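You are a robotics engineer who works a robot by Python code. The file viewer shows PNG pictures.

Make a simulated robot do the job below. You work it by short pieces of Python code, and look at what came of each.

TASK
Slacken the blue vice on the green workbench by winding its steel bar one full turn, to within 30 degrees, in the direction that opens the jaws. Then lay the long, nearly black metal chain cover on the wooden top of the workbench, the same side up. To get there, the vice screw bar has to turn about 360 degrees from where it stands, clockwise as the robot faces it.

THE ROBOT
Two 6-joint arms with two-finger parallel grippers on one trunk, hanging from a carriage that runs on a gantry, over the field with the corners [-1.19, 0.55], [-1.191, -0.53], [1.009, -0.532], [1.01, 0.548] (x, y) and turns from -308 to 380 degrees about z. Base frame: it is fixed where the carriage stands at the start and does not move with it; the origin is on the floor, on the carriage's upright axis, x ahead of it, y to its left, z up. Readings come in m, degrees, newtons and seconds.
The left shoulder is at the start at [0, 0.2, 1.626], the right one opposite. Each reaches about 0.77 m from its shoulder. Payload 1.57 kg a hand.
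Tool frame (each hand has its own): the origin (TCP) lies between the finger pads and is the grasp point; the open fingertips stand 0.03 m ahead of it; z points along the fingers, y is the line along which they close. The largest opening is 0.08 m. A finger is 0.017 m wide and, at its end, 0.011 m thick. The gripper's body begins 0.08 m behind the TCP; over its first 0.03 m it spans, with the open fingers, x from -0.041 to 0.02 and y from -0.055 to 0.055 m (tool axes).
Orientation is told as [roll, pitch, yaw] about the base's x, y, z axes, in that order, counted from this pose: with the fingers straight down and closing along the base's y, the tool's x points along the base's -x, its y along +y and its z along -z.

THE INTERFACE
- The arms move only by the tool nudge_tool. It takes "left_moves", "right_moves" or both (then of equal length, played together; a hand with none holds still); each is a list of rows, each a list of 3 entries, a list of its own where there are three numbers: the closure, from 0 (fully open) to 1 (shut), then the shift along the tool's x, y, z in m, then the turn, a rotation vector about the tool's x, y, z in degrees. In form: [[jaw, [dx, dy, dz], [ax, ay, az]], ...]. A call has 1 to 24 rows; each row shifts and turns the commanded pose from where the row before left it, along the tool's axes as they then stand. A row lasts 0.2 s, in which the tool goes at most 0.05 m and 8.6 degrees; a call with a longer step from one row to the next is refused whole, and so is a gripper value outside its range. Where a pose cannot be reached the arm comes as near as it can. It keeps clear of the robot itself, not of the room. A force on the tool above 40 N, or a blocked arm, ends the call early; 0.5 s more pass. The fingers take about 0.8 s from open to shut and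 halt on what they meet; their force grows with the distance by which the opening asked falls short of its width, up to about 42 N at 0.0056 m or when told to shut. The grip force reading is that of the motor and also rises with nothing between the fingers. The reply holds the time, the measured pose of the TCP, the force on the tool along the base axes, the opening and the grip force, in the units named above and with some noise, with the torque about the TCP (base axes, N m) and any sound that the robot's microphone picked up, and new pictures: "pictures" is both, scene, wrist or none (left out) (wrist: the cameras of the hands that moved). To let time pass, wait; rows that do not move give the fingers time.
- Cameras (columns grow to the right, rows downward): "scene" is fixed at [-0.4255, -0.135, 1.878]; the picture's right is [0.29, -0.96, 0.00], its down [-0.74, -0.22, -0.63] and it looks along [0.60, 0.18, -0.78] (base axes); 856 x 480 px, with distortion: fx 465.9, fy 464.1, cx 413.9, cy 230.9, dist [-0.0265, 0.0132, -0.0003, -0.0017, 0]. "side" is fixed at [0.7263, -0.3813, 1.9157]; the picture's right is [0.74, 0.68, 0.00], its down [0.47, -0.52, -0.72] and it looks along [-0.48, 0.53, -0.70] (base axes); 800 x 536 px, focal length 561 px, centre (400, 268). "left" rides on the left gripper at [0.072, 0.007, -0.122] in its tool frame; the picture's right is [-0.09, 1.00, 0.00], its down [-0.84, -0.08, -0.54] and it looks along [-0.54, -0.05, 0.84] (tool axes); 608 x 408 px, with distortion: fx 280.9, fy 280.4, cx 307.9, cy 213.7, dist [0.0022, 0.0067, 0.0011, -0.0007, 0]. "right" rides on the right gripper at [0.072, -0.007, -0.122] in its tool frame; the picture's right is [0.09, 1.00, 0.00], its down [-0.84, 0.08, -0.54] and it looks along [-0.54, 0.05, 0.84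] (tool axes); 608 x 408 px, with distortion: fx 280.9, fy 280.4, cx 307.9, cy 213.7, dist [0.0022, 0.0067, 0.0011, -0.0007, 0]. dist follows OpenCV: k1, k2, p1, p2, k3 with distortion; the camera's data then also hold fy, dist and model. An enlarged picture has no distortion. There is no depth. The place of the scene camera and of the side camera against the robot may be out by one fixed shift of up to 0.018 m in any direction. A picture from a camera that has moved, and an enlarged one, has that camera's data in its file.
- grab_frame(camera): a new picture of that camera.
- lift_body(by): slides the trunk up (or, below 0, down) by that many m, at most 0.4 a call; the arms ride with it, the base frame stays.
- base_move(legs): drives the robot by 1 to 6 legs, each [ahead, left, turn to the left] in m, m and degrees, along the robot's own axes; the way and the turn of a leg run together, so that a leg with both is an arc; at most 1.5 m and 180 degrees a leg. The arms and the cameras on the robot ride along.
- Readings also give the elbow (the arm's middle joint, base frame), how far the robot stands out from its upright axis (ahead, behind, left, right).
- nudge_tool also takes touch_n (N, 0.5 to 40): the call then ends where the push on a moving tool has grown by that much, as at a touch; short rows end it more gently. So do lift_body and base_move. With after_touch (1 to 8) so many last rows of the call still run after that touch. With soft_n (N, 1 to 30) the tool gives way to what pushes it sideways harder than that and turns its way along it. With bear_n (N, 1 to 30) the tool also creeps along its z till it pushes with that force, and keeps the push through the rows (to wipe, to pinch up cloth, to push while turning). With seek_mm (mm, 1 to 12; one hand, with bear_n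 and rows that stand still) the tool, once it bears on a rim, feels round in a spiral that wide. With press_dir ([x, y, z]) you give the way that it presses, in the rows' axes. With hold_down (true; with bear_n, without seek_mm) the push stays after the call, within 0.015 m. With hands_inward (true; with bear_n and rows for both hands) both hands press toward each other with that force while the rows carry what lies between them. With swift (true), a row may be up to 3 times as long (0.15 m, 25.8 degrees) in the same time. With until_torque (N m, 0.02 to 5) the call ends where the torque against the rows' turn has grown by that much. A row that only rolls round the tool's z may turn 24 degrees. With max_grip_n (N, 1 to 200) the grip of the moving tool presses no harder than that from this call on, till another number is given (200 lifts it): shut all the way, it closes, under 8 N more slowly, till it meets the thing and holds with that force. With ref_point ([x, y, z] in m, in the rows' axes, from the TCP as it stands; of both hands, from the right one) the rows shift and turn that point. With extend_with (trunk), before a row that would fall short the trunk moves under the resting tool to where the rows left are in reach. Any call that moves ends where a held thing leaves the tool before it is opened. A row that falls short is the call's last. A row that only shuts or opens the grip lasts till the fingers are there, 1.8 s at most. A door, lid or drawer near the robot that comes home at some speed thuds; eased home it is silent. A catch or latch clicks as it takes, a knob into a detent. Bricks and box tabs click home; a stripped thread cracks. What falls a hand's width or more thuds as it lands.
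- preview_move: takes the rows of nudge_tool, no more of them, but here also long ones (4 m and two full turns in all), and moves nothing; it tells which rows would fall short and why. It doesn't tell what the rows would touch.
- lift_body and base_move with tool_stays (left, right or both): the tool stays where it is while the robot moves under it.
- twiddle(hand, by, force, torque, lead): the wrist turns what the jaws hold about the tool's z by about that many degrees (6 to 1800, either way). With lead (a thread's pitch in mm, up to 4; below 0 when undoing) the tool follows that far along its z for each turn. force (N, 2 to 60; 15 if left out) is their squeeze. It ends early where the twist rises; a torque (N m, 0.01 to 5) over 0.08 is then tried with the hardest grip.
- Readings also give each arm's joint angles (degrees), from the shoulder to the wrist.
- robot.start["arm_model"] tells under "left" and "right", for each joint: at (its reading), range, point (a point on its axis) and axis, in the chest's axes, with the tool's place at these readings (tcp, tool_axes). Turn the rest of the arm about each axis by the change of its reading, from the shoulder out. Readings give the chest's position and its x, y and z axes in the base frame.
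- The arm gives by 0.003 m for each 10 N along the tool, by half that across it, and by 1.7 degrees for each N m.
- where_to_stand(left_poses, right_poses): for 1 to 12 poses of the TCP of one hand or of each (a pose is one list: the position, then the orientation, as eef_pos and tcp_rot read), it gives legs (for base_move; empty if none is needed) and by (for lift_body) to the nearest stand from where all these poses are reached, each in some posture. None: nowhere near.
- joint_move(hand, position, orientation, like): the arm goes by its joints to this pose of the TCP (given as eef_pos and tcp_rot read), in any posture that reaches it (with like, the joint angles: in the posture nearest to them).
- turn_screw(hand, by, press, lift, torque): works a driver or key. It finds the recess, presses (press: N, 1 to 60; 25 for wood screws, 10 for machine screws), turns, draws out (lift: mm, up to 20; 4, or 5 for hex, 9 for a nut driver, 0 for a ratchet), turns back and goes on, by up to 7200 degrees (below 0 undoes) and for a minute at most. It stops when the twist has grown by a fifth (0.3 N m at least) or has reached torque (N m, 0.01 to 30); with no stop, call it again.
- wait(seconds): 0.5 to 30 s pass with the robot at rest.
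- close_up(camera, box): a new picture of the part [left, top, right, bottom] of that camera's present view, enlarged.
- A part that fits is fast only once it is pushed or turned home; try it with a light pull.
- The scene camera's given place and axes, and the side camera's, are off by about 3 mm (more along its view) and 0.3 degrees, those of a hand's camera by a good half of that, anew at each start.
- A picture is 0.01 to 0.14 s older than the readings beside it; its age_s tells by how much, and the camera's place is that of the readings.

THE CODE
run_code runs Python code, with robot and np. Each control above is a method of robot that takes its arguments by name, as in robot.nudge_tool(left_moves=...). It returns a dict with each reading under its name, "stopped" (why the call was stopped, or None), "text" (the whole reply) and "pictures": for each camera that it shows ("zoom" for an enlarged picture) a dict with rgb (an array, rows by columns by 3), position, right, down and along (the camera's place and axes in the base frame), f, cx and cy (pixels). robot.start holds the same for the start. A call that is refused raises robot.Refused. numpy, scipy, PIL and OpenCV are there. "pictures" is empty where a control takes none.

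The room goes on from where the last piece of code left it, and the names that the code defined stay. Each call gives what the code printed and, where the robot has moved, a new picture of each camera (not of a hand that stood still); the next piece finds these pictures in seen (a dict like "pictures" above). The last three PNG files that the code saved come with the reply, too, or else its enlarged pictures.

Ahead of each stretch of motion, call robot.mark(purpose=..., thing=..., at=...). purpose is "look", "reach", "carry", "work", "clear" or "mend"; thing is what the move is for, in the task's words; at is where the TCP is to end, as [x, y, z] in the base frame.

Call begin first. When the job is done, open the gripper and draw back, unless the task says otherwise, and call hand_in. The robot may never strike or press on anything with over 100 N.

Request:
begin()

```text
The code runs in /workdir/runs/start0.
clock: 0.0
left_eef_pos: [0.2285, 0.199, 0.9993]
left_tcp_rot: [0.1, -28.7, 0.0]
left_ft_force: [0.1, 0.1, -0.3]
left_torque: [-0.01, -0.01, 0.03]
left_gripper_width: 0.0799
left_gripper_force: 0.1
left_joint angles: [0.0, -20.6, 0.0, 84.5, 0.0, -35.3, 0.0]
left_elbow: [-0.0779, 0.2003, 1.3303]
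right_eef_pos: [0.2719, 0.0415, 0.9999]
right_tcp_rot: [0.0, 0.0, 0.1]
right_ft_force: [-0.4, -0.4, -0.4]
right_torque: [0.03, 0.04, 0.03]
right_gripper_width: 0.0801
right_gripper_force: 0.1
right_joint angles: [-41.5, 32.2, 0.0, 22.8, 0.0, -55.0, 41.5]
right_elbow: [0.1406, -0.0758, 1.3847]
trunk travel left (down, up): [-0.625, 0.011]
robot x, y, heading: [0.0006, -0.0044, -0.2]
stands out: [0.323, 0.135, 0.263, 0.289]
chest position: [-0.0003, -0.0005, 1.6244]
chest axes: [[1.0, 0.0, 0.0], [0.0, 1.0, 0.0], [0.0, 0.0, 1.0]]
at 0 s; pictures: scene, right, left, side
```

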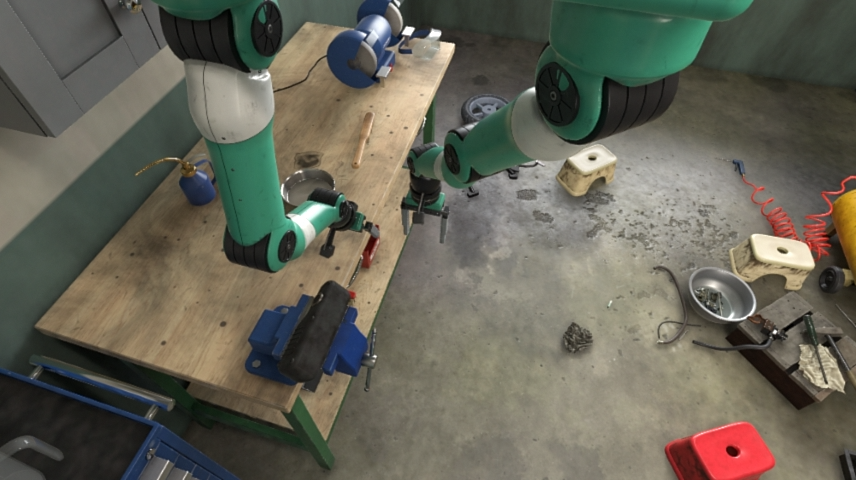

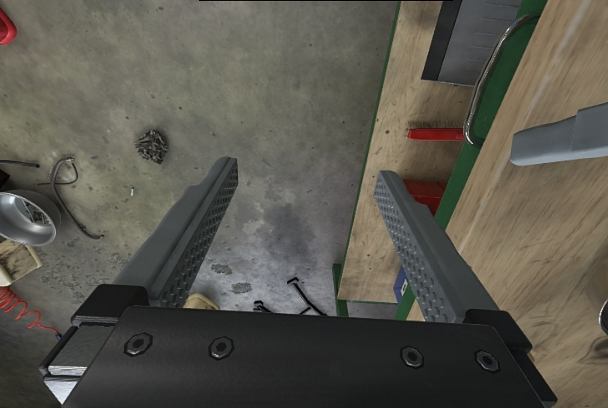

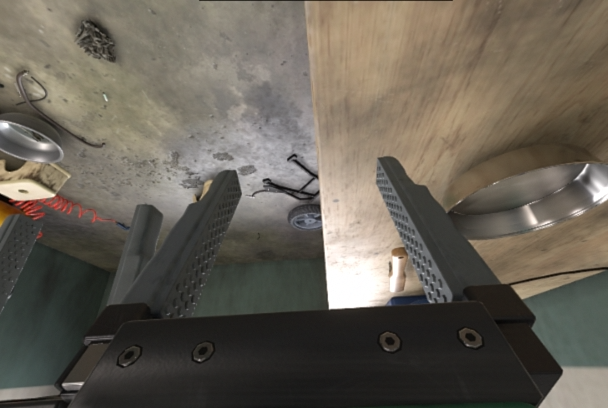

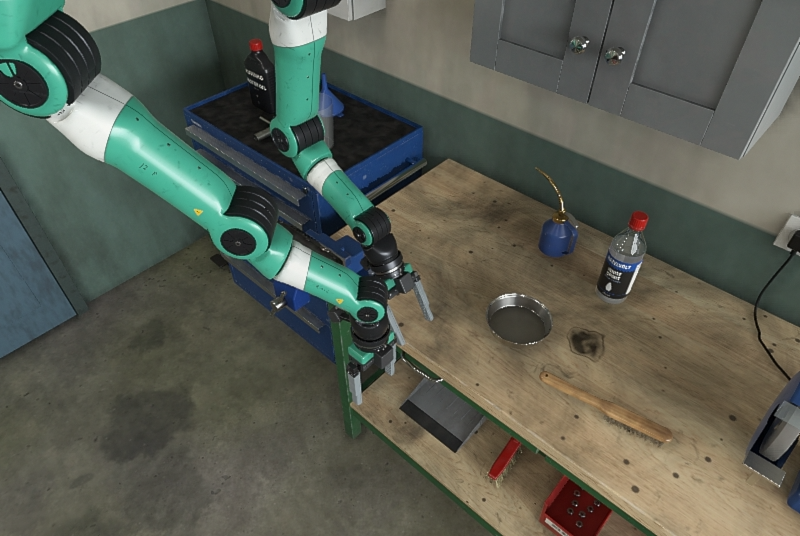

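```python
import json
print(robot.start.keys())
print(robot.start['arm_model'])
for k,p in robot.start['pictures'].items():
    print(k,{a:b for a,b in p.items() if a!='rgb'})
z1=robot.close_up(camera='scene',box=[230,260,410,410])
z2=robot.close_up(camera='side',box=[240,210,400,340])
print(z1['text'])
```

```text
dict_keys(['stopped', 'text', 'clock', 'left_eef_pos', 'left_tcp_rot', 'left_ft_force', 'left_torque', 'left_gripper_width', 'left_gripper_force', 'left_joint angles', 'left_elbow', 'right_eef_pos', 'right_tcp_rot', 'right_ft_force', 'right_torque', 'right_gripper_width', 'right_gripper_force', 'right_joint angles', 'right_elbow', 'trunk travel left (down, up)', 'robot x, y, heading', 'stands out', 'chest position', 'chest axes', 'pictures', 'arm_model'])
{'left': {'at': [0.0, -20.58, 0.0, 84.52, 0.0, -35.29, 0.0], 'range': [[-107.0, 107.0], [-66.0, 124.0], [0.0, 0.0], [2.0, 147.0], [-164.0, 164.0], [-55.0, 115.0], [-172.0, 172.0]], 'point': [[0.0, 0.1996, 0.0952], [0.0, 0.1996, 0.0], [-0.0319, 0.1996, -0.0851], [-0.0752, 0.1996, -0.2953], [-0.0223, 0.1996, -0.3584], [0.1213, 0.1996, -0.4286], [0.1549, 0.1996, -0.49]], 'axis': [[0.0, 0.0, 1.0], [0.0, -1.0, 0.0], [0.0, 0.0, 0.0], [0.0, -1.0, 0.0], [-0.8983, 0.0, 0.4393], [0.0, -1.0, 0.0], [-0.4795, 0.0, 0.8775]], 'slides': [False, False, False, False, False, False, False], 'tcp': [0.2292, 0.1996, -0.626], 'tool_axes': [[-0.8775, 0.0001, -0.4795], [0.0, 1.0, 0.0001], [0.4795, 0.0, -0.8775]]}, 'right': {'at': [-41.48, 32.18, 0.0, 22.83, 0.0, -55.0, 41.48], 'range': [[-107.0, 107.0], [-66.0, 124.0], [0.0, 0.0], [2.0, 147.0], [-164.0, 164.0], [-55.0, 115.0], [-172.0, 172.0]], 'point': [[0.0, -0.1996, 0.0952], [0.0, -0.1996, 0.0], [0.0363, -0.1675, -0.0769], [0.1421, -0.074, -0.2385], [0.1739, -0.0458, -0.3091], [0.272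, 0.0409, -0.4007], [0.272, 0.0409, -0.4707]], 'axis': [[0.0, 0.0, -1.0], [0.6624, -0.7492, 0.0], [0.0, 0.0, 0.0], [0.6624, -0.7492, 0.0], [0.6137, 0.5426, -0.5735], [0.6624, -0.7492, 0.0], [0.0001, 0.0001, -1.0]], 'slides': [False, False, False, False, False, False, False], 'tcp': [0.272, 0.0409, -0.6257], 'tool_axes': [[-1.0, 0.0, -0.0001], [0.0, 1.0, 0.0001], [0.0001, 0.0001, -1.0]]}}
scene {'position': array([-0.4255, -0.135 ,  1.878 ]), 'right': array([ 0.2856, -0.9584,  0.    ]), 'down': array([-0.7447, -0.2219, -0.6294]), 'along': array([ 0.6032,  0.1797, -0.7771]), 'f': 465.9, 'cx': 413.9, 'cy': 230.9, 'fy': 464.1, 'dist': array([-0.0265,  0.0132, -0.0003, -0.0017,  0.    ]), 'model': 'radial', 'age_s': 0.1}
right {'position': array([0.2001, 0.0346, 1.1208]), 'right': array([-9.110e-02,  9.958e-01,  3.000e-04]), 'down': array([0.8374, 0.0765, 0.5413]), 'along': array([ 0.5391,  0.0496, -0.8408]), 'f': 280.9, 'cx': 307.9, 'cy': 213.7, 'fy': 280.4, 'dist': array([ 0.0022,  0.0067,  0.0011, -0.0007,  0.    ]), 'model': 'radial', 'age_s': 0.099}
left {'position': array([0.1076, 0.2062, 1.0735]), 'right': array([0.0804, 0.9957, 0.0445]), 'down': array([ 0.4748, -0.0775,  0.8767]), 'along': array([ 0.8764, -0.0493, -0.4791]), 'f': 280.9, 'cx': 307.9, 'cy': 213.7, 'fy': 280.4, 'dist': array([ 0.0022,  0.0067,  0.0011, -0.0007,  0.    ]), 'model': 'radial', 'age_s': 0.104}
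side {'position': array([ 0.7263, -0.3813,  1.9157]), 'right': array([0.7377, 0.6751, 0.    ]), 'down': array([ 0.4716, -0.5154, -0.7155]), 'along': array([-0.483 ,  0.5278, -0.6986]), 'f': 561.4, 'cx': 400.0, 'cy': 268.0, 'age_s': 0.106}
3.16 times; it has an f, cx and cy of its own
at 0 s; pictures: 002_zoom.png, 003_zoom.png
```

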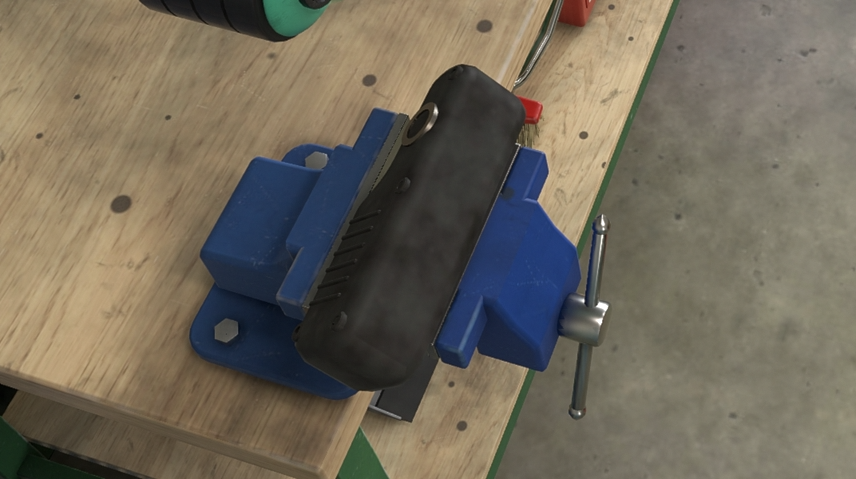

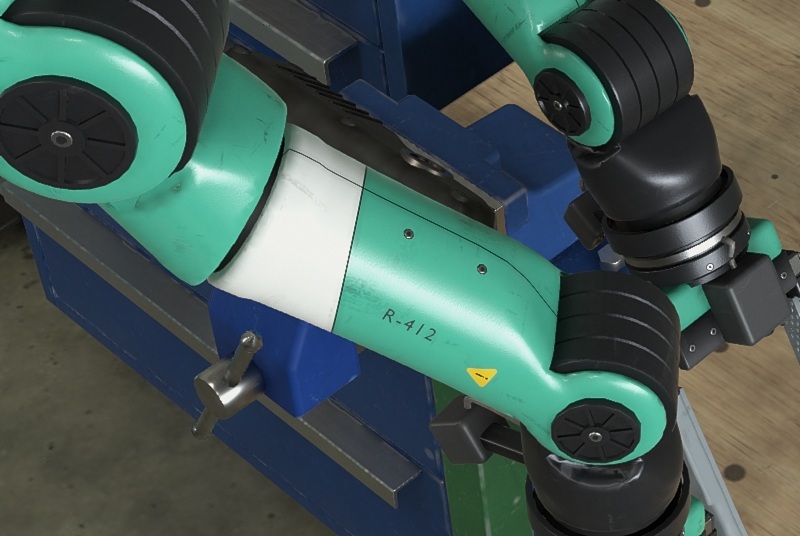

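```python
import cv2
from PIL import Image, ImageDraw
from scipy.spatial.transform import Rotation as Rot
def ray(p,uv):
    u,v=uv
    f=p['f']; fy=p.get('fy',f)
    if 'dist' in p and p['dist'] is not None:
        K=np.array([[f,0,p['cx']],[0,fy,p['cy']],[0,0,1.]])
        x,y=cv2.undistortPoints(np.array([[[u,v]]],float),K,np.array(p['dist'],float))[0,0]
    else:
        x,y=(u-p['cx'])/f,(v-p['cy'])/fy
    d=x*np.array(p['right'])+y*np.array(p['down'])+np.array(p['along'])
    return np.array(p['position']),d/np.linalg.norm(d)
def proj(p,P):
    P=np.atleast_2d(P)-np.array(p['position'])
    c=np.stack([P@p['right'],P@p['down'],P@p['along']],1)
    f=p['f']; fy=p.get('fy',f)
    K=np.array([[f,0,p['cx']],[0,fy,p['cy']],[0,0,1.]])
    d=np.array(p['dist'],float) if p.get('dist') is not None else np.zeros(5)
    return cv2.projectPoints(c,np.zeros(3),np.zeros(3),K,d)[0][:,0]
def tri(*obs):
    A=np.zeros((3,3));b=np.zeros(3);rs=[]
    for p,uv in obs:
        o,d=ray(p,uv);M=np.eye(3)-np.outer(d,d);A+=M;b+=M@o;rs.append((o,M))
    X=np.linalg.solve(A,b)
    return X,[round(float(np.linalg.norm(M@(X-o))),4) for o,M in rs]
def onz(p,uv,z):
    o,d=ray(p,uv);return o+d*(z-o[2])/d[2]
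np.set_printoptions(precision=4,suppress=True)
Z1=z1['pictures']['zoom'];Z2=z2['pictures']['zoom']
print({a:b for a,b in Z1.items() if a!='rgb'})
A=robot.close_up(camera='scene',box=[310,320,440,400])['pictures']['zoom']
B=robot.close_up(camera='side',box=[240,265,340,335])['pictures']['zoom']
C=robot.close_up(camera='scene',box=[255,275,385,395])['pictures']['zoom']
```

```text
{'position': array([-0.4255, -0.135 ,  1.878 ]), 'right': array([ 0.2856, -0.9584,  0.    ]), 'down': array([-0.7447, -0.2219, -0.6294]), 'along': array([ 0.6032,  0.1797, -0.7771]), 'f': 1471.8, 'cx': 725.7, 'cy': -92.5, 'age_s': 0.1}
at 0 s; pictures: 004_zoom.png, 005_zoom.png, 006_zoom.png
```

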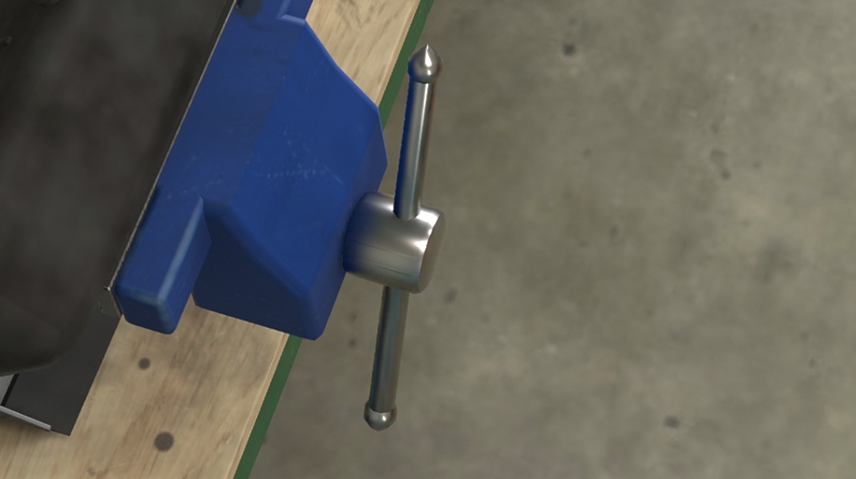

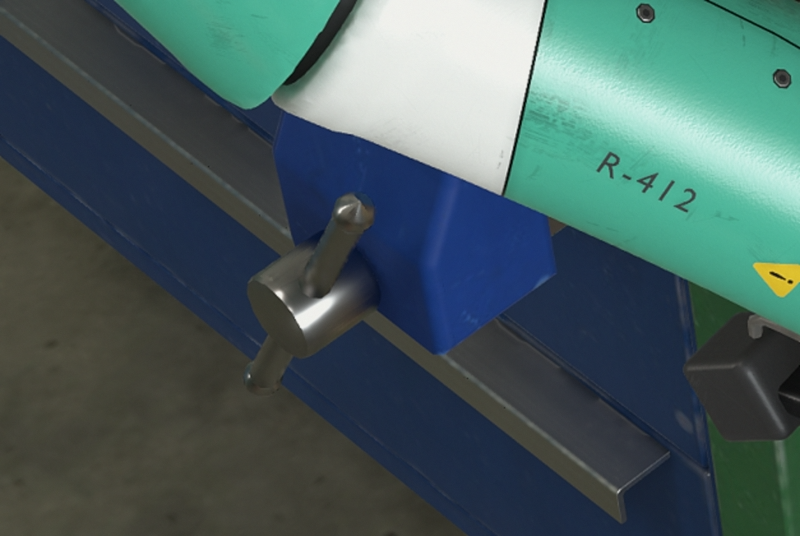

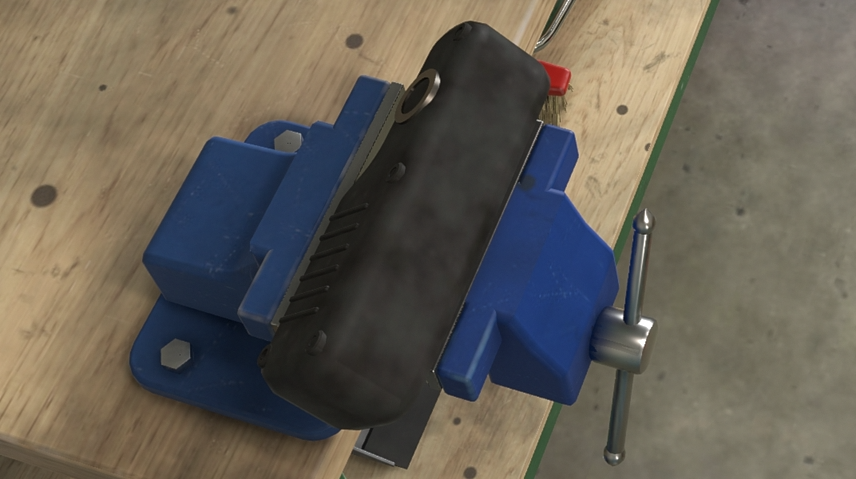

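```python
S0=robot.start['pictures']
e1=tri((A,(425,66)),(B,(353,211)));print('top end',e1)
e2=tri((A,(380,414)),(B,(262,378)));print('low end',e2)
print('mid',(e1[0]+e2[0])/2,'d',e1[0]-e2[0],np.linalg.norm(e1[0]-e2[0]))
print('hub face',tri((A,(432,252)),(B,(275,317))))
print('entry',tri((A,(407,212)),(B,(317,286))))
# bench corner
print('bench back corner',tri((S0['scene'],(35,326)),(S0['side'],(449,159))))
print('brush handle end',tri((S0['scene'],(356,165)),(S0['side'],(544,376))))
print('stain',tri((S0['scene'],(307,159)),(S0['side'],(587,343))))
print('oil tip',tri((S0['scene'],(136,174)),(S0['side'],(536,168))))
# verify cameras against the robot's fingertips
def Rtool(rpy):
    return Rot.from_euler('xyz',rpy,degrees=True).as_matrix()@np.diag([-1.,1,-1])
print(Rtool(robot.start['left_tcp_rot']))
for h in ['left','right']:
    R=Rtool(robot.start[h+'_tcp_rot']);p=np.array(robot.start[h+'_eef_pos'])
    tips=np.array([p+R@[0,s*0.0455,0.03] for s in (1,-1)])
    print(h,tips,proj(S0['scene'],tips),proj(S0['side'],tips))
D=robot.close_up(camera='scene',box=[340,180,480,270])['pictures']['zoom']
E=robot.close_up(camera='side',box=[310,280,490,420])['pictures']['zoom']
for h in ['left','right']:
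    R=Rtool(robot.start[h+'_tcp_rot']);p=np.array(robot.start[h+'_eef_pos'])
    tips=np.array([p+R@[0,s*0.0455,0.03] for s in (1,-1)])
    print(h,proj(D,tips),proj(E,tips))
```

```text
top end (array([-0.0308,  0.0672,  1.0171]), [0.0015, 0.0015])
low end (array([-0.1057,  0.0671,  0.8861]), [0.0017, 0.0017])
mid [-0.0682  0.0671  0.9516] d [0.0749 0.0001 0.131 ] 0.15091026154742707
hub face (array([-0.0681,  0.0558,  0.9528]), [0.0016, 0.0016])
entry (array([-0.0605,  0.0673,  0.9627]), [0.0018, 0.0018])
bench back corner (array([-0.1942,  0.8555,  0.9043]), [0.0027, 0.0027])
brush handle end (array([0.4903, 0.3156, 0.9442]), [0.0019, 0.0019])
stain (array([0.5056, 0.4842, 0.9097]), [0.0005, 0.0005])
oil tip (array([0.1657, 0.7479, 1.09  ]), [0.0017, 0.0017])
[[-0.8771 -0.0008  0.4802]
 [ 0.      1.      0.0017]
 [-0.4802  0.0015 -0.8771]]
left [[0.2429 0.2446 0.9731]
 [0.2429 0.1536 0.9729]] [[345.3162 226.004 ]
 [379.448  234.0403]] [[430.2597 324.9099]
 [402.1549 349.7199]]
right [[ 0.2718  0.087   0.9699]
 [ 0.272  -0.004   0.9699]] [[408.4625 232.0946]
 [443.7252 240.2094]] [[390.4791 378.0601]
 [358.161  407.4002]]
left [[ 85.0755 244.9794]
 [265.8475 287.701 ]] [[515.8484 171.9776]
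 [408.2499 266.9618]]
right [[419.4988 277.3522]
 [606.3597 320.5241]] [[363.5495 375.4613]
 [239.8208 487.7886]]
at 0 s; pictures: 007_zoom.png, 008_zoom.png
```

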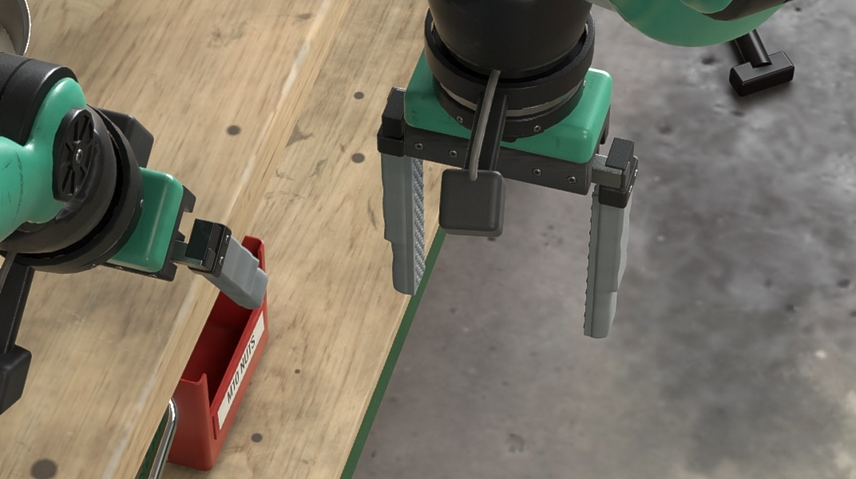

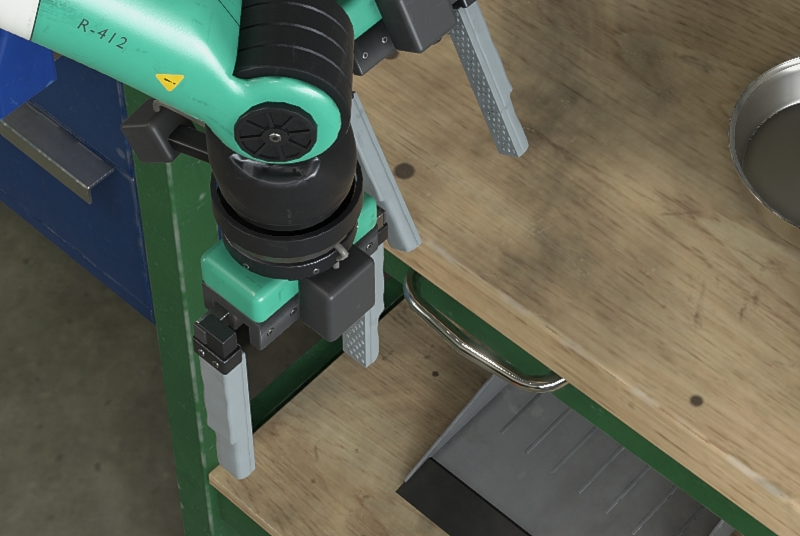

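```python
for nom,a,b in [([0.2718,0.087,0.9699],(405,291),(366,362)),([0.272,-0.004,0.9699],(596,334),(243,473)),([0.2429,0.1536,0.9729],(257,300),(408,246))]:
    X,r=tri((D,a),(E,b));print(X,r,np.array(nom)-X)
for nm,P,box in [('D',D,(380,250,440,310)),('D2',D,(570,290,630,350)),('E',E,(335,325,395,385)),('E2',E,(210,435,270,495)),('D3',D,(225,260,285,320)),('E3',E,(375,210,435,270))]:
    pass
ims=[Image.fromarray(P['rgb']).crop(box).resize((360,360),Image.BICUBIC) for nm,P,box in [('D',D,(380,250,440,310)),('D2',D,(570,290,630,350)),('D3',D,(225,260,285,320)),('E',E,(335,325,395,385)),('E2',E,(210,435,270,495)),('E3',E,(375,210,435,270))]]
W=Image.new('RGB',(1080,720))
for i,im in enumerate(ims):W.paste(im,(360*(i%3),360*(i//3)))
W.save('tips.png')
```

```text
[0.2654 0.0937 0.9665] [0.0018, 0.0018] [ 0.0064 -0.0067  0.0034]
[0.2658 0.0014 0.9675] [0.0025, 0.0025] [ 0.0062 -0.0054  0.0024]
[0.2347 0.1581 0.9756] [0.0039, 0.0039] [ 0.0082 -0.0045 -0.0027]
at 0 s; pictures: tips.png
```

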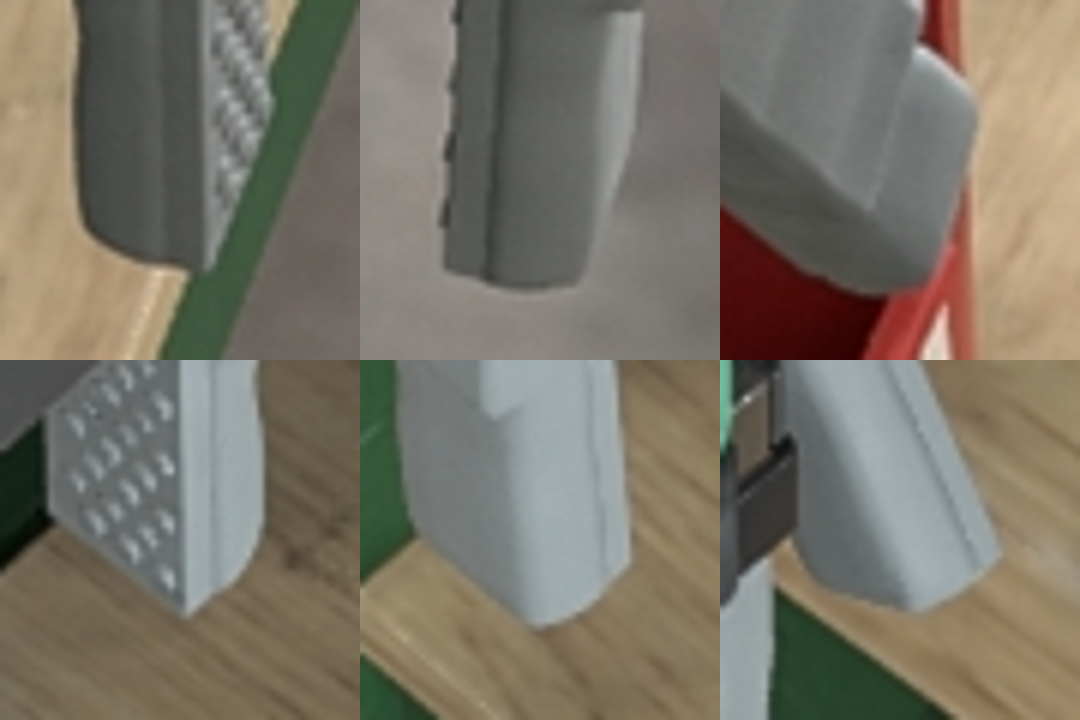

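```python
from scipy.optimize import least_squares
def tp(h,v,r=None):
    r=r or robot.start
    return np.array(r[h+'_eef_pos'])+Rtool(r[h+'_tcp_rot'])@np.array(v)
obs=[(D,tp('right',[0.0085,0.04,0.03]),(414.5,295.2)),
(E,tp('right',[-0.0085,0.04,0.03]),(366.2,367.8)),
(E,tp('right',[0.0085,0.04,0.03]),(343.3,350.8)),
(D,tp('right',[0.0085,-0.04,0.03]),(583.8,334.7)),
(E,tp('right',[-0.0085,-0.04,0.03]),(255.2,469.2)),
(E,tp('left',[-0.0085,-0.04,0.03]),(421.8,242.7))]
def res(s):
    return np.concatenate([proj(P,X-s)[0]-uv for P,X,uv in obs])
r=least_squares(res,np.zeros(3));print(r.x,r.fun)
SH=r.x
hub=(e1[0]+e2[0])/2+SH;print('bar centre',hub)
zb=0.907
for nm,uv in [('front near corner',(285,412)),('front far',(455,43)),('back near',(35,326)),('back far',(306,22))]:
    print(nm,onz(S0['scene'],uv,zb)+SH)
for uv in [(400,345),(655,535)]: print(onz(S0['side'],uv,zb)+SH)
print('ring',tri((Z1,(421,123)),(Z2,(424,162))))
print('jaw corner',tri((Z1,(375,108)),(Z2,(527,187))))
F=robot.close_up(camera='side',box=[280,210,380,277])['pictures']['zoom']
G=robot.close_up(camera='scene',box=[275,275,375,335])['pictures']['zoom']
H=robot.close_up(camera='scene',box=[255,330,355,395])['pictures']['zoom']
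```

```text
[ 0.007  -0.004  -0.0073] [-1.8777 -2.1238 -2.6621  2.8436 -3.4091  1.5872 -5.0603 -3.0268 -0.5119
  0.0738 -1.1586  1.4442]
bar centre [-0.0612  0.0631  0.9443]
front near corner [-0.1985  0.2011  0.8997]
front far [1.3166 0.2051 0.8997]
back near [-0.1886  0.8449  0.8997]
back far [1.3042 0.8521 0.8997]
[0.2037 0.1934 0.8997]
[0.8075 0.1869 0.8997]
ring (array([-0.0205,  0.188 ,  1.0701]), [0.0016, 0.0016])
jaw corner (array([0.002 , 0.2392, 1.0296]), [0.0025, 0.0025])
at 0 s; pictures: 009_zoom.png, 010_zoom.png, 011_zoom.png
```

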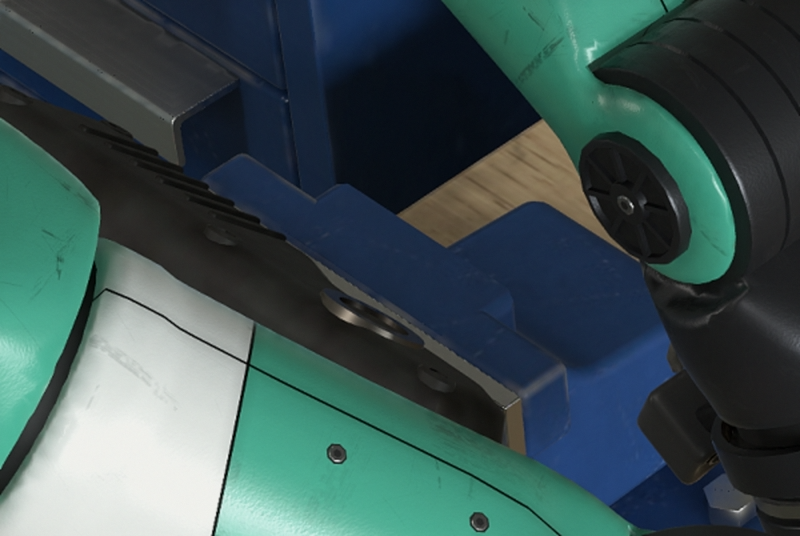

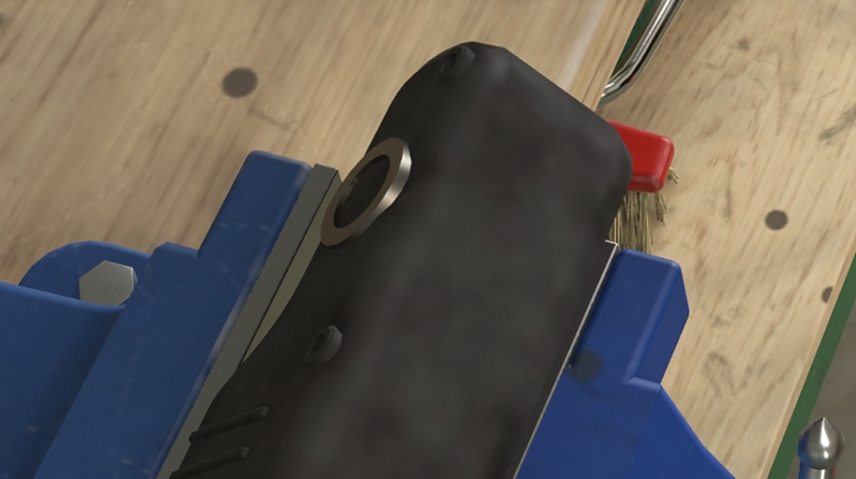

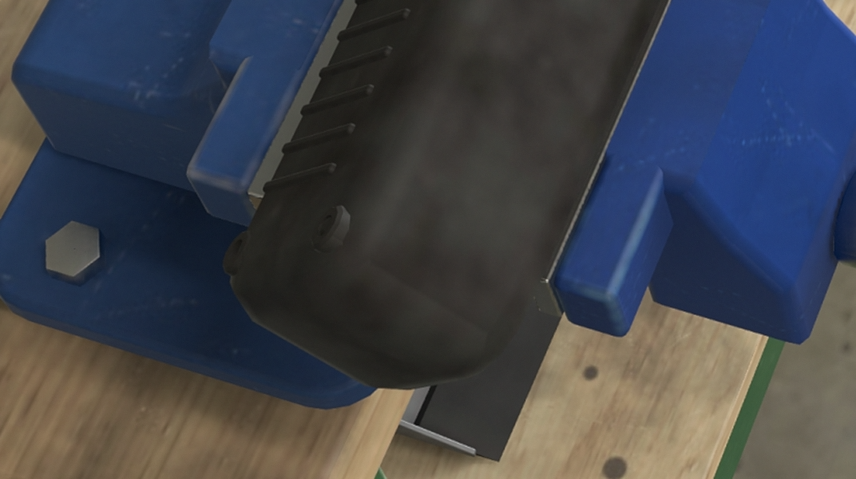

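```python
AM=robot.start['arm_model']
def fk(h,q,pts=False):
    m=AM[h];R=np.eye(3);t=np.zeros(3);P=[]
    for i in range(7):
        a=np.array(m['axis'][i]);p=np.array(m['point'][i])
        P.append(R@p+t)
        if np.linalg.norm(a)<.5: continue
        Ri=Rot.from_rotvec(a/np.linalg.norm(a)*np.radians(q[i]-m['at'][i])).as_matrix()
        t=t+R@(p-Ri@p);R=R@Ri
    T=np.array(m['tool_axes']).T
    if pts: return R@np.array(m['tcp'])+t,R@T,np.array(P)
    return R@np.array(m['tcp'])+t,R@T
IDX=[0,1,3,4,5,6]
def ik(h,p,R,q0):
    lo=np.array(AM[h]['range'])[IDX,0];hi=np.array(AM[h]['range'])[IDX,1]
    def f(x):
        q=np.zeros(7);q[IDX]=x
        pp,RR=fk(h,q)
        return np.r_[(pp-p)*10,Rot.from_matrix(RR@R.T).as_rotvec()]
    r=least_squares(f,np.clip(np.array(q0,float)[IDX],lo+.1,hi-.1),bounds=(lo,hi),x_scale=50,max_nfev=60)
    q=np.zeros(7);q[IDX]=r.x
    return q,np.linalg.norm(r.fun),min((r.x-lo).min(),(hi-r.x).min())
def Rz(a): return Rot.from_euler('z',a,degrees=True).as_matrix()
def ikw(h,p,R,st,q0):
    X,Y,hd,Z=st
    return ik(h,Rz(hd).T@(np.array(p)-[X,Y,Z]),Rz(hd).T@R,q0)
print(fk('left',robot.start['left_joint angles']))
for nm,uv in [('front plate far',(612,243)),]: print(nm,onz(G,uv,1.03)+SH)
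print('front plate near',onz(H,(546,282),1.03)+SH)
print('rear plate far',onz(G,(337,168),1.03)+SH,onz(G,(315,165),1.03)+SH, tri((G,(337,168)),(F,(503,407))), tri((G,(315,165)),(F,(520,399))))
print('rear plate near',onz(H,(250,193),1.03)+SH)
print('ring',tri((G,(362,191)),(F,(372,314))))
print('boss1',tri((G,(453,61)),(F,(437,376))))
print('boss2',tri((G,(321,344)),(F,(222,234))))
print('rib1 top',tri((G,(265,411)),(F,(235,222))))
print('body corner',tri((A,(317,337)),(B,(440,352))))
```

```text
(array([ 0.2288,  0.1996, -0.6262]), array([[-0.8779,  0.    ,  0.4787],
       [ 0.0001,  1.    ,  0.    ],
       [-0.4787,  0.0001, -0.8779]]))
front plate far [0.0093 0.1306 1.0227]
front plate near [-0.1326  0.1292  1.0227]
rear plate far [0.0096 0.2091 1.0227] [0.0088 0.215  1.0227] (array([0.0028, 0.2144, 1.0309]), [0.0016, 0.0016]) (array([0.0027, 0.221 , 1.0294]), [0.0016, 0.0016])
rear plate near [-0.1325  0.214   1.0227]
ring (array([-0.0207,  0.19  ,  1.0687]), [0.0016, 0.0016])
boss1 (array([0.0176, 0.1803, 1.0761]), [0.0014, 0.0014])
boss2 (array([-0.0679,  0.1777,  1.0787]), [0.0013, 0.0013])
rib1 top (array([-0.0817,  0.1905,  1.065 ]), [0.0032, 0.0032])
body corner (array([-0.0799,  0.1088,  0.8765]), [0.009, 0.009])
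at 0 s; pictures: none, as the robot has not moved
```

```python
def Rfwd(pitch,yaw=90,roll=0):
    # pitch: degrees of the fingers from straight down toward the heading 'yaw'; roll about tool z
    return Rz(yaw)@Rtool([0,-pitch,0])@Rz(roll)
def crank_ok(h,st,pitch,yaw=90):
    q=[0,-20,0,90,0,20,0];w=999;qs=[]
    for a in range(0,360,60):
        p=hub+[0.06*np.sin(np.radians(a)),-0.02,0.06*np.cos(np.radians(a))]
        q,e,m=ikw(h,p,Rfwd(pitch,yaw),st,q)
        w=min(w,m if e<1e-3 else -e*100);qs.append(q)
    return w,np.array(qs)
import itertools,time
t0=time.time()
for X,Y,Z,pt in itertools.product([0.0,0.08,0.14],[-0.3,-0.4],[1.33,1.42],[90,70]):
    st=(X,Y,90,Z)
    w,qs=crank_ok('left',st,pt)
    g=[ikw('right',p,Rfwd(pp),st,[-20,60,0,60,0,-40,20]) for p,pp in [([-0.06,0.17,1.04],40),([-0.06,0.17,1.04],0),([0.15,0.33,0.95],40),([0.15,0.33,0.95],0)]]
    print(st,pt,round(w,1),'j5',qs[:,4].min().round(),qs[:,4].max().round(),'j6',qs[:,5].min().round(),qs[:,5].max().round(),[round(m,0) if e<1e-3 else -round(e*100) for q,e,m in g])
print(time.time()-t0)
```

```text
(0.0, -0.3, 90, 1.33) 90 38.6 j5 63.0 92.0 j6 37.0 60.0 [-50, -110, np.float64(6.0), -49]
(0.0, -0.3, 90, 1.33) 70 -9.8 j5 -70.0 -46.0 j6 -55.0 -37.0 [-50, -110, np.float64(6.0), -49]
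(0.0, -0.3, 90, 1.42) 90 -9.9 j5 44.0 74.0 j6 45.0 71.0 [-29, -86, -26, -69]
(0.0, -0.3, 90, 1.42) 70 0.1 j5 -95.0 -64.0 j6 -55.0 -31.0 [-29, -86, -26, -69]
(0.0, -0.4, 90, 1.33) 90 49.0 j5 49.0 94.0 j6 22.0 46.0 [-32, -46, -66, -106]
(0.0, -0.4, 90, 1.33) 70 4.0 j5 -65.0 -31.0 j6 -51.0 -28.0 [-32, -46, -66, -106]
(0.0, -0.4, 90, 1.42) 90 -23.8 j5 25.0 61.0 j6 36.0 56.0 [np.float64(6.0), -47, -106, -135]
(0.0, -0.4, 90, 1.42) 70 15.7 j5 -117.0 -55.0 j6 -39.0 -19.0 [np.float64(6.0), -47, -106, -135]
(0.08, -0.3, 90, 1.33) 90 32.3 j5 8.0 87.0 j6 10.0 47.0 [-48, -103, -1, -55]
(0.08, -0.3, 90, 1.33) 70 3.9 j5 -64.0 -5.0 j6 -51.0 -16.0 [-48, -103, -1, -55]
(0.08, -0.3, 90, 1.42) 90 -4.0 j5 4.0 63.0 j6 31.0 68.0 [-24, -31, -36, -76]
(0.08, -0.3, 90, 1.42) 70 -3.3 j5 -164.0 -53.0 j6 -40.0 8.0 [-24, -31, -36, -76]
(0.08, -0.4, 90, 1.33) 90 45.7 j5 5.0 101.0 j6 5.0 33.0 [-8, -55, -74, -113]
(0.08, -0.4, 90, 1.33) 70 11.1 j5 -50.0 -3.0 j6 -44.0 -18.0 [-8, -55, -74, -113]
(0.08, -0.4, 90, 1.42) 90 -17.6 j5 2.0 45.0 j6 25.0 56.0 [-25, -65, -114, -142]
(0.08, -0.4, 90, 1.42) 70 -4.3 j5 -164.0 -34.0 j6 -27.0 12.0 [-25, -65, -114, -142]
(0.14, -0.3, 90, 1.33) 90 31.0 j5 -72.0 71.0 j6 3.0 33.0 [-43, -47, -13, -62]
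(0.14, -0.3, 90, 1.33) 70 13.7 j5 -50.0 51.0 j6 -38.0 -9.0 [-43, -47, -13, -62]
(0.14, -0.3, 90, 1.42) 90 -2.7 j5 -42.0 40.0 j6 23.0 68.0 [-7, -42, -48, -85]
(0.14, -0.3, 90, 1.42) 70 -14.6 j5 -164.0 2.0 j6 -22.0 23.0 [-7, -42, -48, -85]
(0.14, -0.4, 90, 1.33) 90 44.4 j5 -73.0 72.0 j6 -3.0 29.0 [-29, -70, -86, -121]
(0.14, -0.4, 90, 1.33) 70 13.3 j5 -30.0 32.0 j6 -42.0 -12.0 [-29, -70, -86, -121]
(0.14, -0.4, 90, 1.42) 90 -16.2 j5 -27.0 26.0 j6 20.0 56.0 [-49, -84, -126, -151]
(0.14, -0.4, 90, 1.42) 70 -3.7 j5 -164.0 1.0 j6 -20.0 18.0 [-49, -84, -126, -151]
4.84238338470459
at 0 s; pictures: none, as the robot has not moved
```

```python
def bright(P,name,g=0.55,gain=1.5,scale=1):
    a=(np.clip(P['rgb']/255.*gain,0,1)**g*255).astype(np.uint8)
    im=Image.fromarray(a)
    if scale!=1: im=im.resize((int(im.width*scale),int(im.height*scale)),Image.BICUBIC)
    im.save(name)
I=robot.close_up(camera='side',box=[235,190,375,284])['pictures']['zoom']
bright(C,'c.png',0.8,2.5,1.4);bright(H,'h.png',0.9,3);bright(I,'i.png',0.8,2.5)
```

```text
at 0 s; pictures: c.png, h.png, i.png
```

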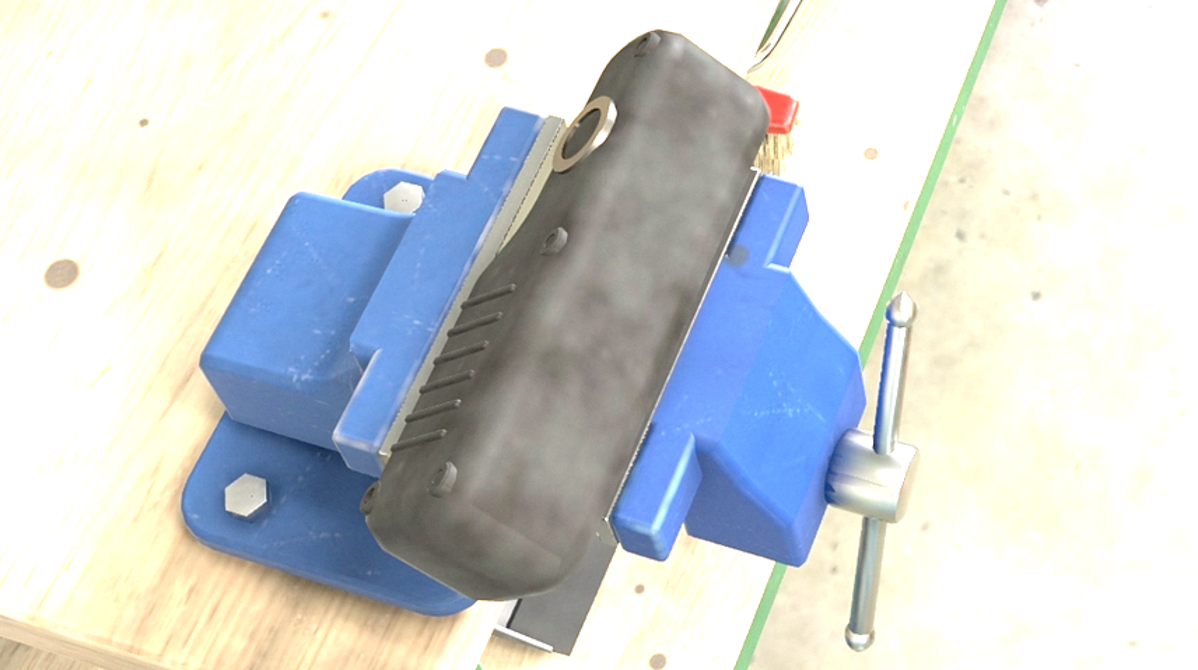

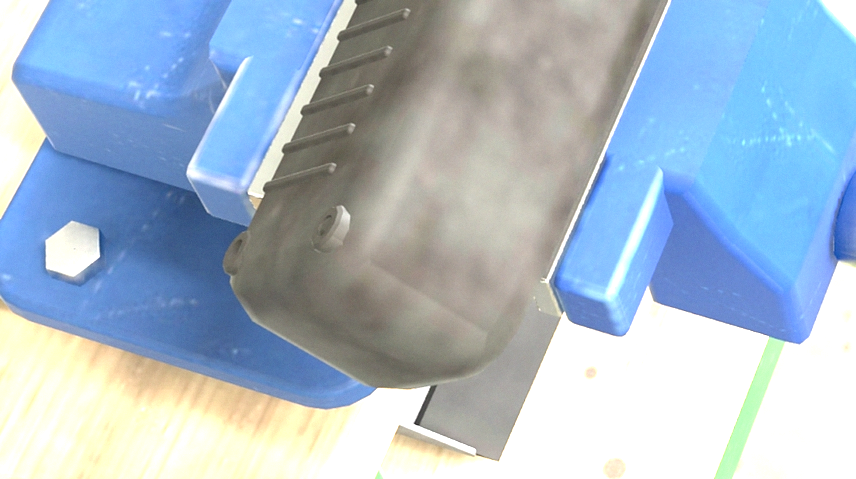

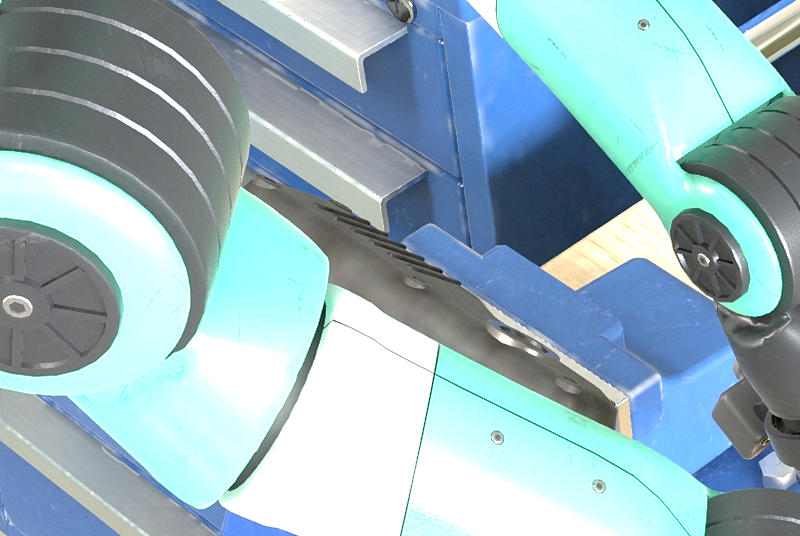

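```python
def crop(P,box,s,gain=2.0,g=0.8,grid=20):
    a=(np.clip(P['rgb']/255.*gain,0,1)**g*255).astype(np.uint8)
    im=Image.fromarray(a).crop(box);im=im.resize((im.width*s,im.height*s),Image.BICUBIC)
    d=ImageDraw.Draw(im)
    if grid:
        for x in range((box[0]//grid+1)*grid,box[2],grid):
            d.line([((x+.5-box[0])*s,0),((x+.5-box[0])*s,8)],fill='red');d.text(((x+.5-box[0])*s+2,8),str(x),fill='red')
        for y in range((box[1]//grid+1)*grid,box[3],grid):
            d.line([(0,(y+.5-box[1])*s),(8,(y+.5-box[1])*s)],fill='red');d.text((10,(y+.5-box[1])*s-5),str(y),fill='red')
    return im
crop(G,(300,120,440,260),5,1.6).save('a.png');crop(F,(300,260,440,370),5,2.5).save('b.png')
```

```text
at 0 s; pictures: a.png, b.png
```

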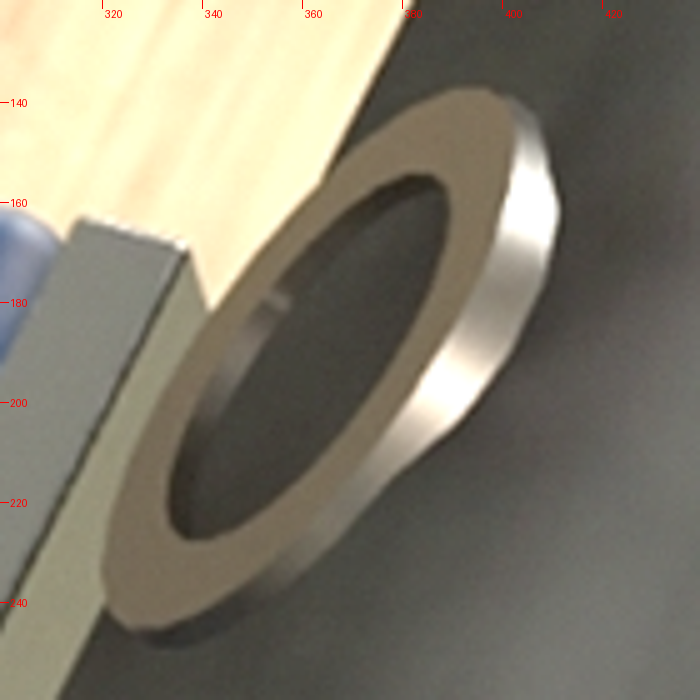

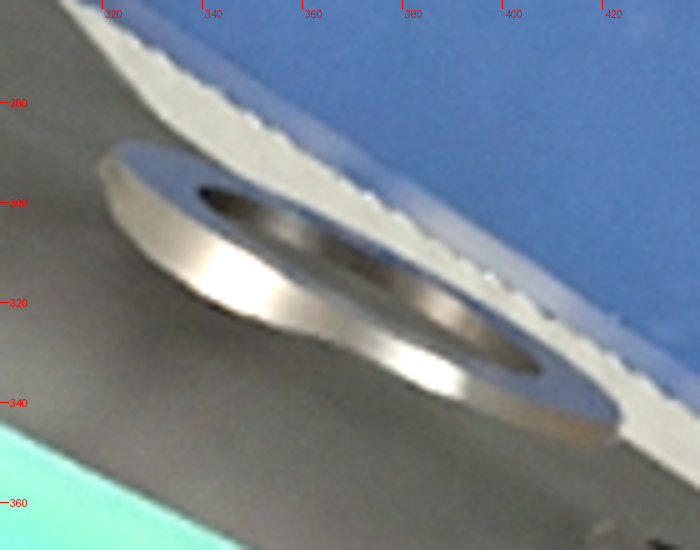

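```python
pg=np.array([(470,87),(513,130),(490,245),(440,350),(360,470),(250,580),(145,630),(102,570),(135,440),(207,315),(320,187),(400,118)])/5+[300,120]-.5
pf=np.array([(112,153),(140,140),(270,190),(430,268),(560,352),(620,415),(590,422),(450,367),(300,285),(170,205)])/5+[300,260]-.5
def rr(x):
    c=x[:3];n=np.array([x[3],np.sin(x[4]),np.cos(x[4])]);n/=np.linalg.norm(n);out=[]
    u=np.cross(n,[0,0,1]);u/=np.linalg.norm(u);v=np.cross(n,u)
    th=np.linspace(0,2*np.pi,1500);P=c+x[5]*(np.outer(np.cos(th),u)+np.outer(np.sin(th),v))
    for cam,pts,off in [(G,pg,0),(F,pf,1)]:
        q=proj(cam,P)+off*x[6:8]
        out+=[np.linalg.norm(q-p,axis=1).min() for p in pts]
    return np.r_[out,x[6:8]*0.02]
r=least_squares(rr,[-0.0207,0.19,1.0687,0,0.8,0.017,0,0],x_scale=[.001,.001,.001,.1,.1,.001,3,3]);print(r.x,np.degrees(r.x[4]),np.abs(r.fun).max())
print('boss3',tri((H,(327,229)),(I,(263,181))))
print('rib last top',tri((H,(333,168)),(I,(319,207))))
print('rib first top',tri((G,(265,411)),(I,(408,268))),'low',tri((G,(190,438)),(I,(460,283))))
```

```text
[ -0.0186   0.1909   1.0631  -0.001    0.8111   0.016   -4.2866 -19.3996] 46.47295904571935 0.7593147144919795
boss3 (array([-0.1593,  0.1755,  1.0804]), [0.0009, 0.0009])
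rib last top (array([-0.1403,  0.1864,  1.0698]), [0.0018, 0.0018])
rib first top (array([-0.0845,  0.1866,  1.0699]), [0.0013, 0.0013]) low (array([-0.0858,  0.2115,  1.0446]), [0.0016, 0.0016])
at 0 s; pictures: none, as the robot has not moved
```

```python
def ik_an(h,p,R):
    # analytic: all wrist solutions, chest frame
    sy=0.1996 if h=='left' else -0.1996
    w=p-0.225*R[:,2]-np.array([0,sy,0])
    out=[]
    for flip in (0,1):
        az=np.degrees(np.arctan2(w[1],w[0]));rho=np.hypot(w[0],w[1])
        if flip: az=(az+360)%360-180;rho=-rho
        d=np.hypot(rho,w[2]);c=(d*d-L1*L1-L2*L2)/(2*L1*L2)
        if abs(c)>1: continue
        e=np.arccos(c);a=np.arctan2(rho,-w[2])-np.arctan2(L2*np.sin(e),L1+L2*np.cos(e))
        q=np.array([az if h=='left' else -az,np.degrees(a)-O1,0,np.degrees(e)-O2,0,0,0])
        R0=Rz(az)@Rtool([0,-(q[1]+q[3]),0])
        M=R0.T@R
        for s in (1,-1):
            b=s*np.arccos(np.clip(M[2,2],-1,1));al=np.arctan2(s*M[1,2],s*M[0,2]);ga=np.arctan2(s*M[2,1],-s*M[2,0])
            sg=-1 if h=='left' else 1
            qq=q.copy();qq[4]=sg*np.degrees(al);qq[5]=-np.degrees(b);qq[6]=sg*np.degrees(ga)
            rg=RG
            out.append((min((qq-rg[:,0])[IDX].min(),(rg[:,1]-qq)[IDX].min()),qq))
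    return out
RG=np.array(AM['left']['range'])
P_=np.array(AM['left']['point']);u=P_[3]-P_[1];v=P_[5]-P_[3]
L1=np.linalg.norm(u);L2=np.linalg.norm(v)
O1=np.degrees(np.arctan2(u[0],-u[2]))+20.58;O2=np.degrees(np.arctan2(v[0],-v[2])-np.arctan2(u[0],-u[2]))-84.52
print(L1,L2,O1,O2)
for h in ['left','right']:
    q=[20,30,0,70,40,30,-50];print(ik_an(h,*fk(h,q)))
def best(h,p,R,st):
    X,Y,hd,Z=st;Q=Rz(hd).T
    o=ik_an(h,Q@(np.array(p)-[X,Y,Z]),Q@R)
    return max(o,key=lambda t:t[0]) if o else (-99,None)
from scipy.optimize import differential_evolution
circ=[hub+[0.06*np.sin(a),-0.02,0.06*np.cos(a)] for a in np.radians([0,90,180,270])]
for ch,gh in [('left','right'),('right','left')]:
  for gp in (0,45):
    def cost(x):
        st=x[:4];Rc=Rfwd(x[4])
        m=[best(ch,p,Rc,st)[0] for p in circ]+[best(gh,p,Rfwd(gp),st)[0] for p in ([-0.06,0.17,1.05],[-0.06,0.17,1.1])]
        return -min(m)
    t0=time.time()
    r=differential_evolution(cost,[(-.5,.4),(-.5,0),(0,150),(1.25,1.6),(65,90)],maxiter=25,popsize=8,seed=1,polish=False)
    print(ch,gp,r.x,-r.fun,time.time()-t0)
```

```text
0.30472467901369593 0.23744713095760916 6.292940888653986 -14.384791288671352
[(np.float64(24.000966696319722), array([  20.0045,   29.9909,    0.    ,   70.0143, -139.999 ,  -30.0007,
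        129.9887])), (np.float64(68.01429940163344), array([ 20.0045,  29.9909,   0.    ,  70.0143,  40.001 ,  30.0007,
       -50.0113])), (np.float64(-52.99548148402437), array([-159.9955,  -90.7152,    0.    ,   70.0143,   19.2149, -102.4501,
        170.3019])), (np.float64(-52.99548148402437), array([-159.9955,  -90.7152,    0.    ,   70.0143, -160.7851,  102.4501,
         -9.6981]))]
[(np.float64(23.986096947636383), array([  20.0025,   30.021 ,    0.    ,   69.9655, -140.0139,  -30.0074,
        130.0178])), (np.float64(67.96547176361108), array([ 20.0025,  30.021 ,   0.    ,  69.9655,  39.9861,  30.0074,
       -49.9822])), (np.float64(-52.99752641698632), array([-159.9975,  -90.7041,    0.    ,   69.9655,   19.2118, -102.4098,
        170.2903])), (np.float64(-52.99752641698632), array([-159.9975,  -90.7041,    0.    ,   69.9655, -160.7882,  102.4098,
         -9.7097]))]
left 0 [ -0.0128  -0.2373 108.8554   1.4281  69.9874] -16.0 0.8002328872680664
left 45 [  0.221   -0.1614 115.8121   1.4697  69.1026] 28.16665422754639 1.6377241611480713
right 0 [ -0.0555  -0.2469 104.6064   1.2912  68.1175] -16.0 0.8042562007904053
right 45 [-0.2964 -0.1297 78.0461  1.5063 65.3548] 28.013557678273543 1.5860800743103027
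at 0 s; pictures: none, as the robot has not moved
```

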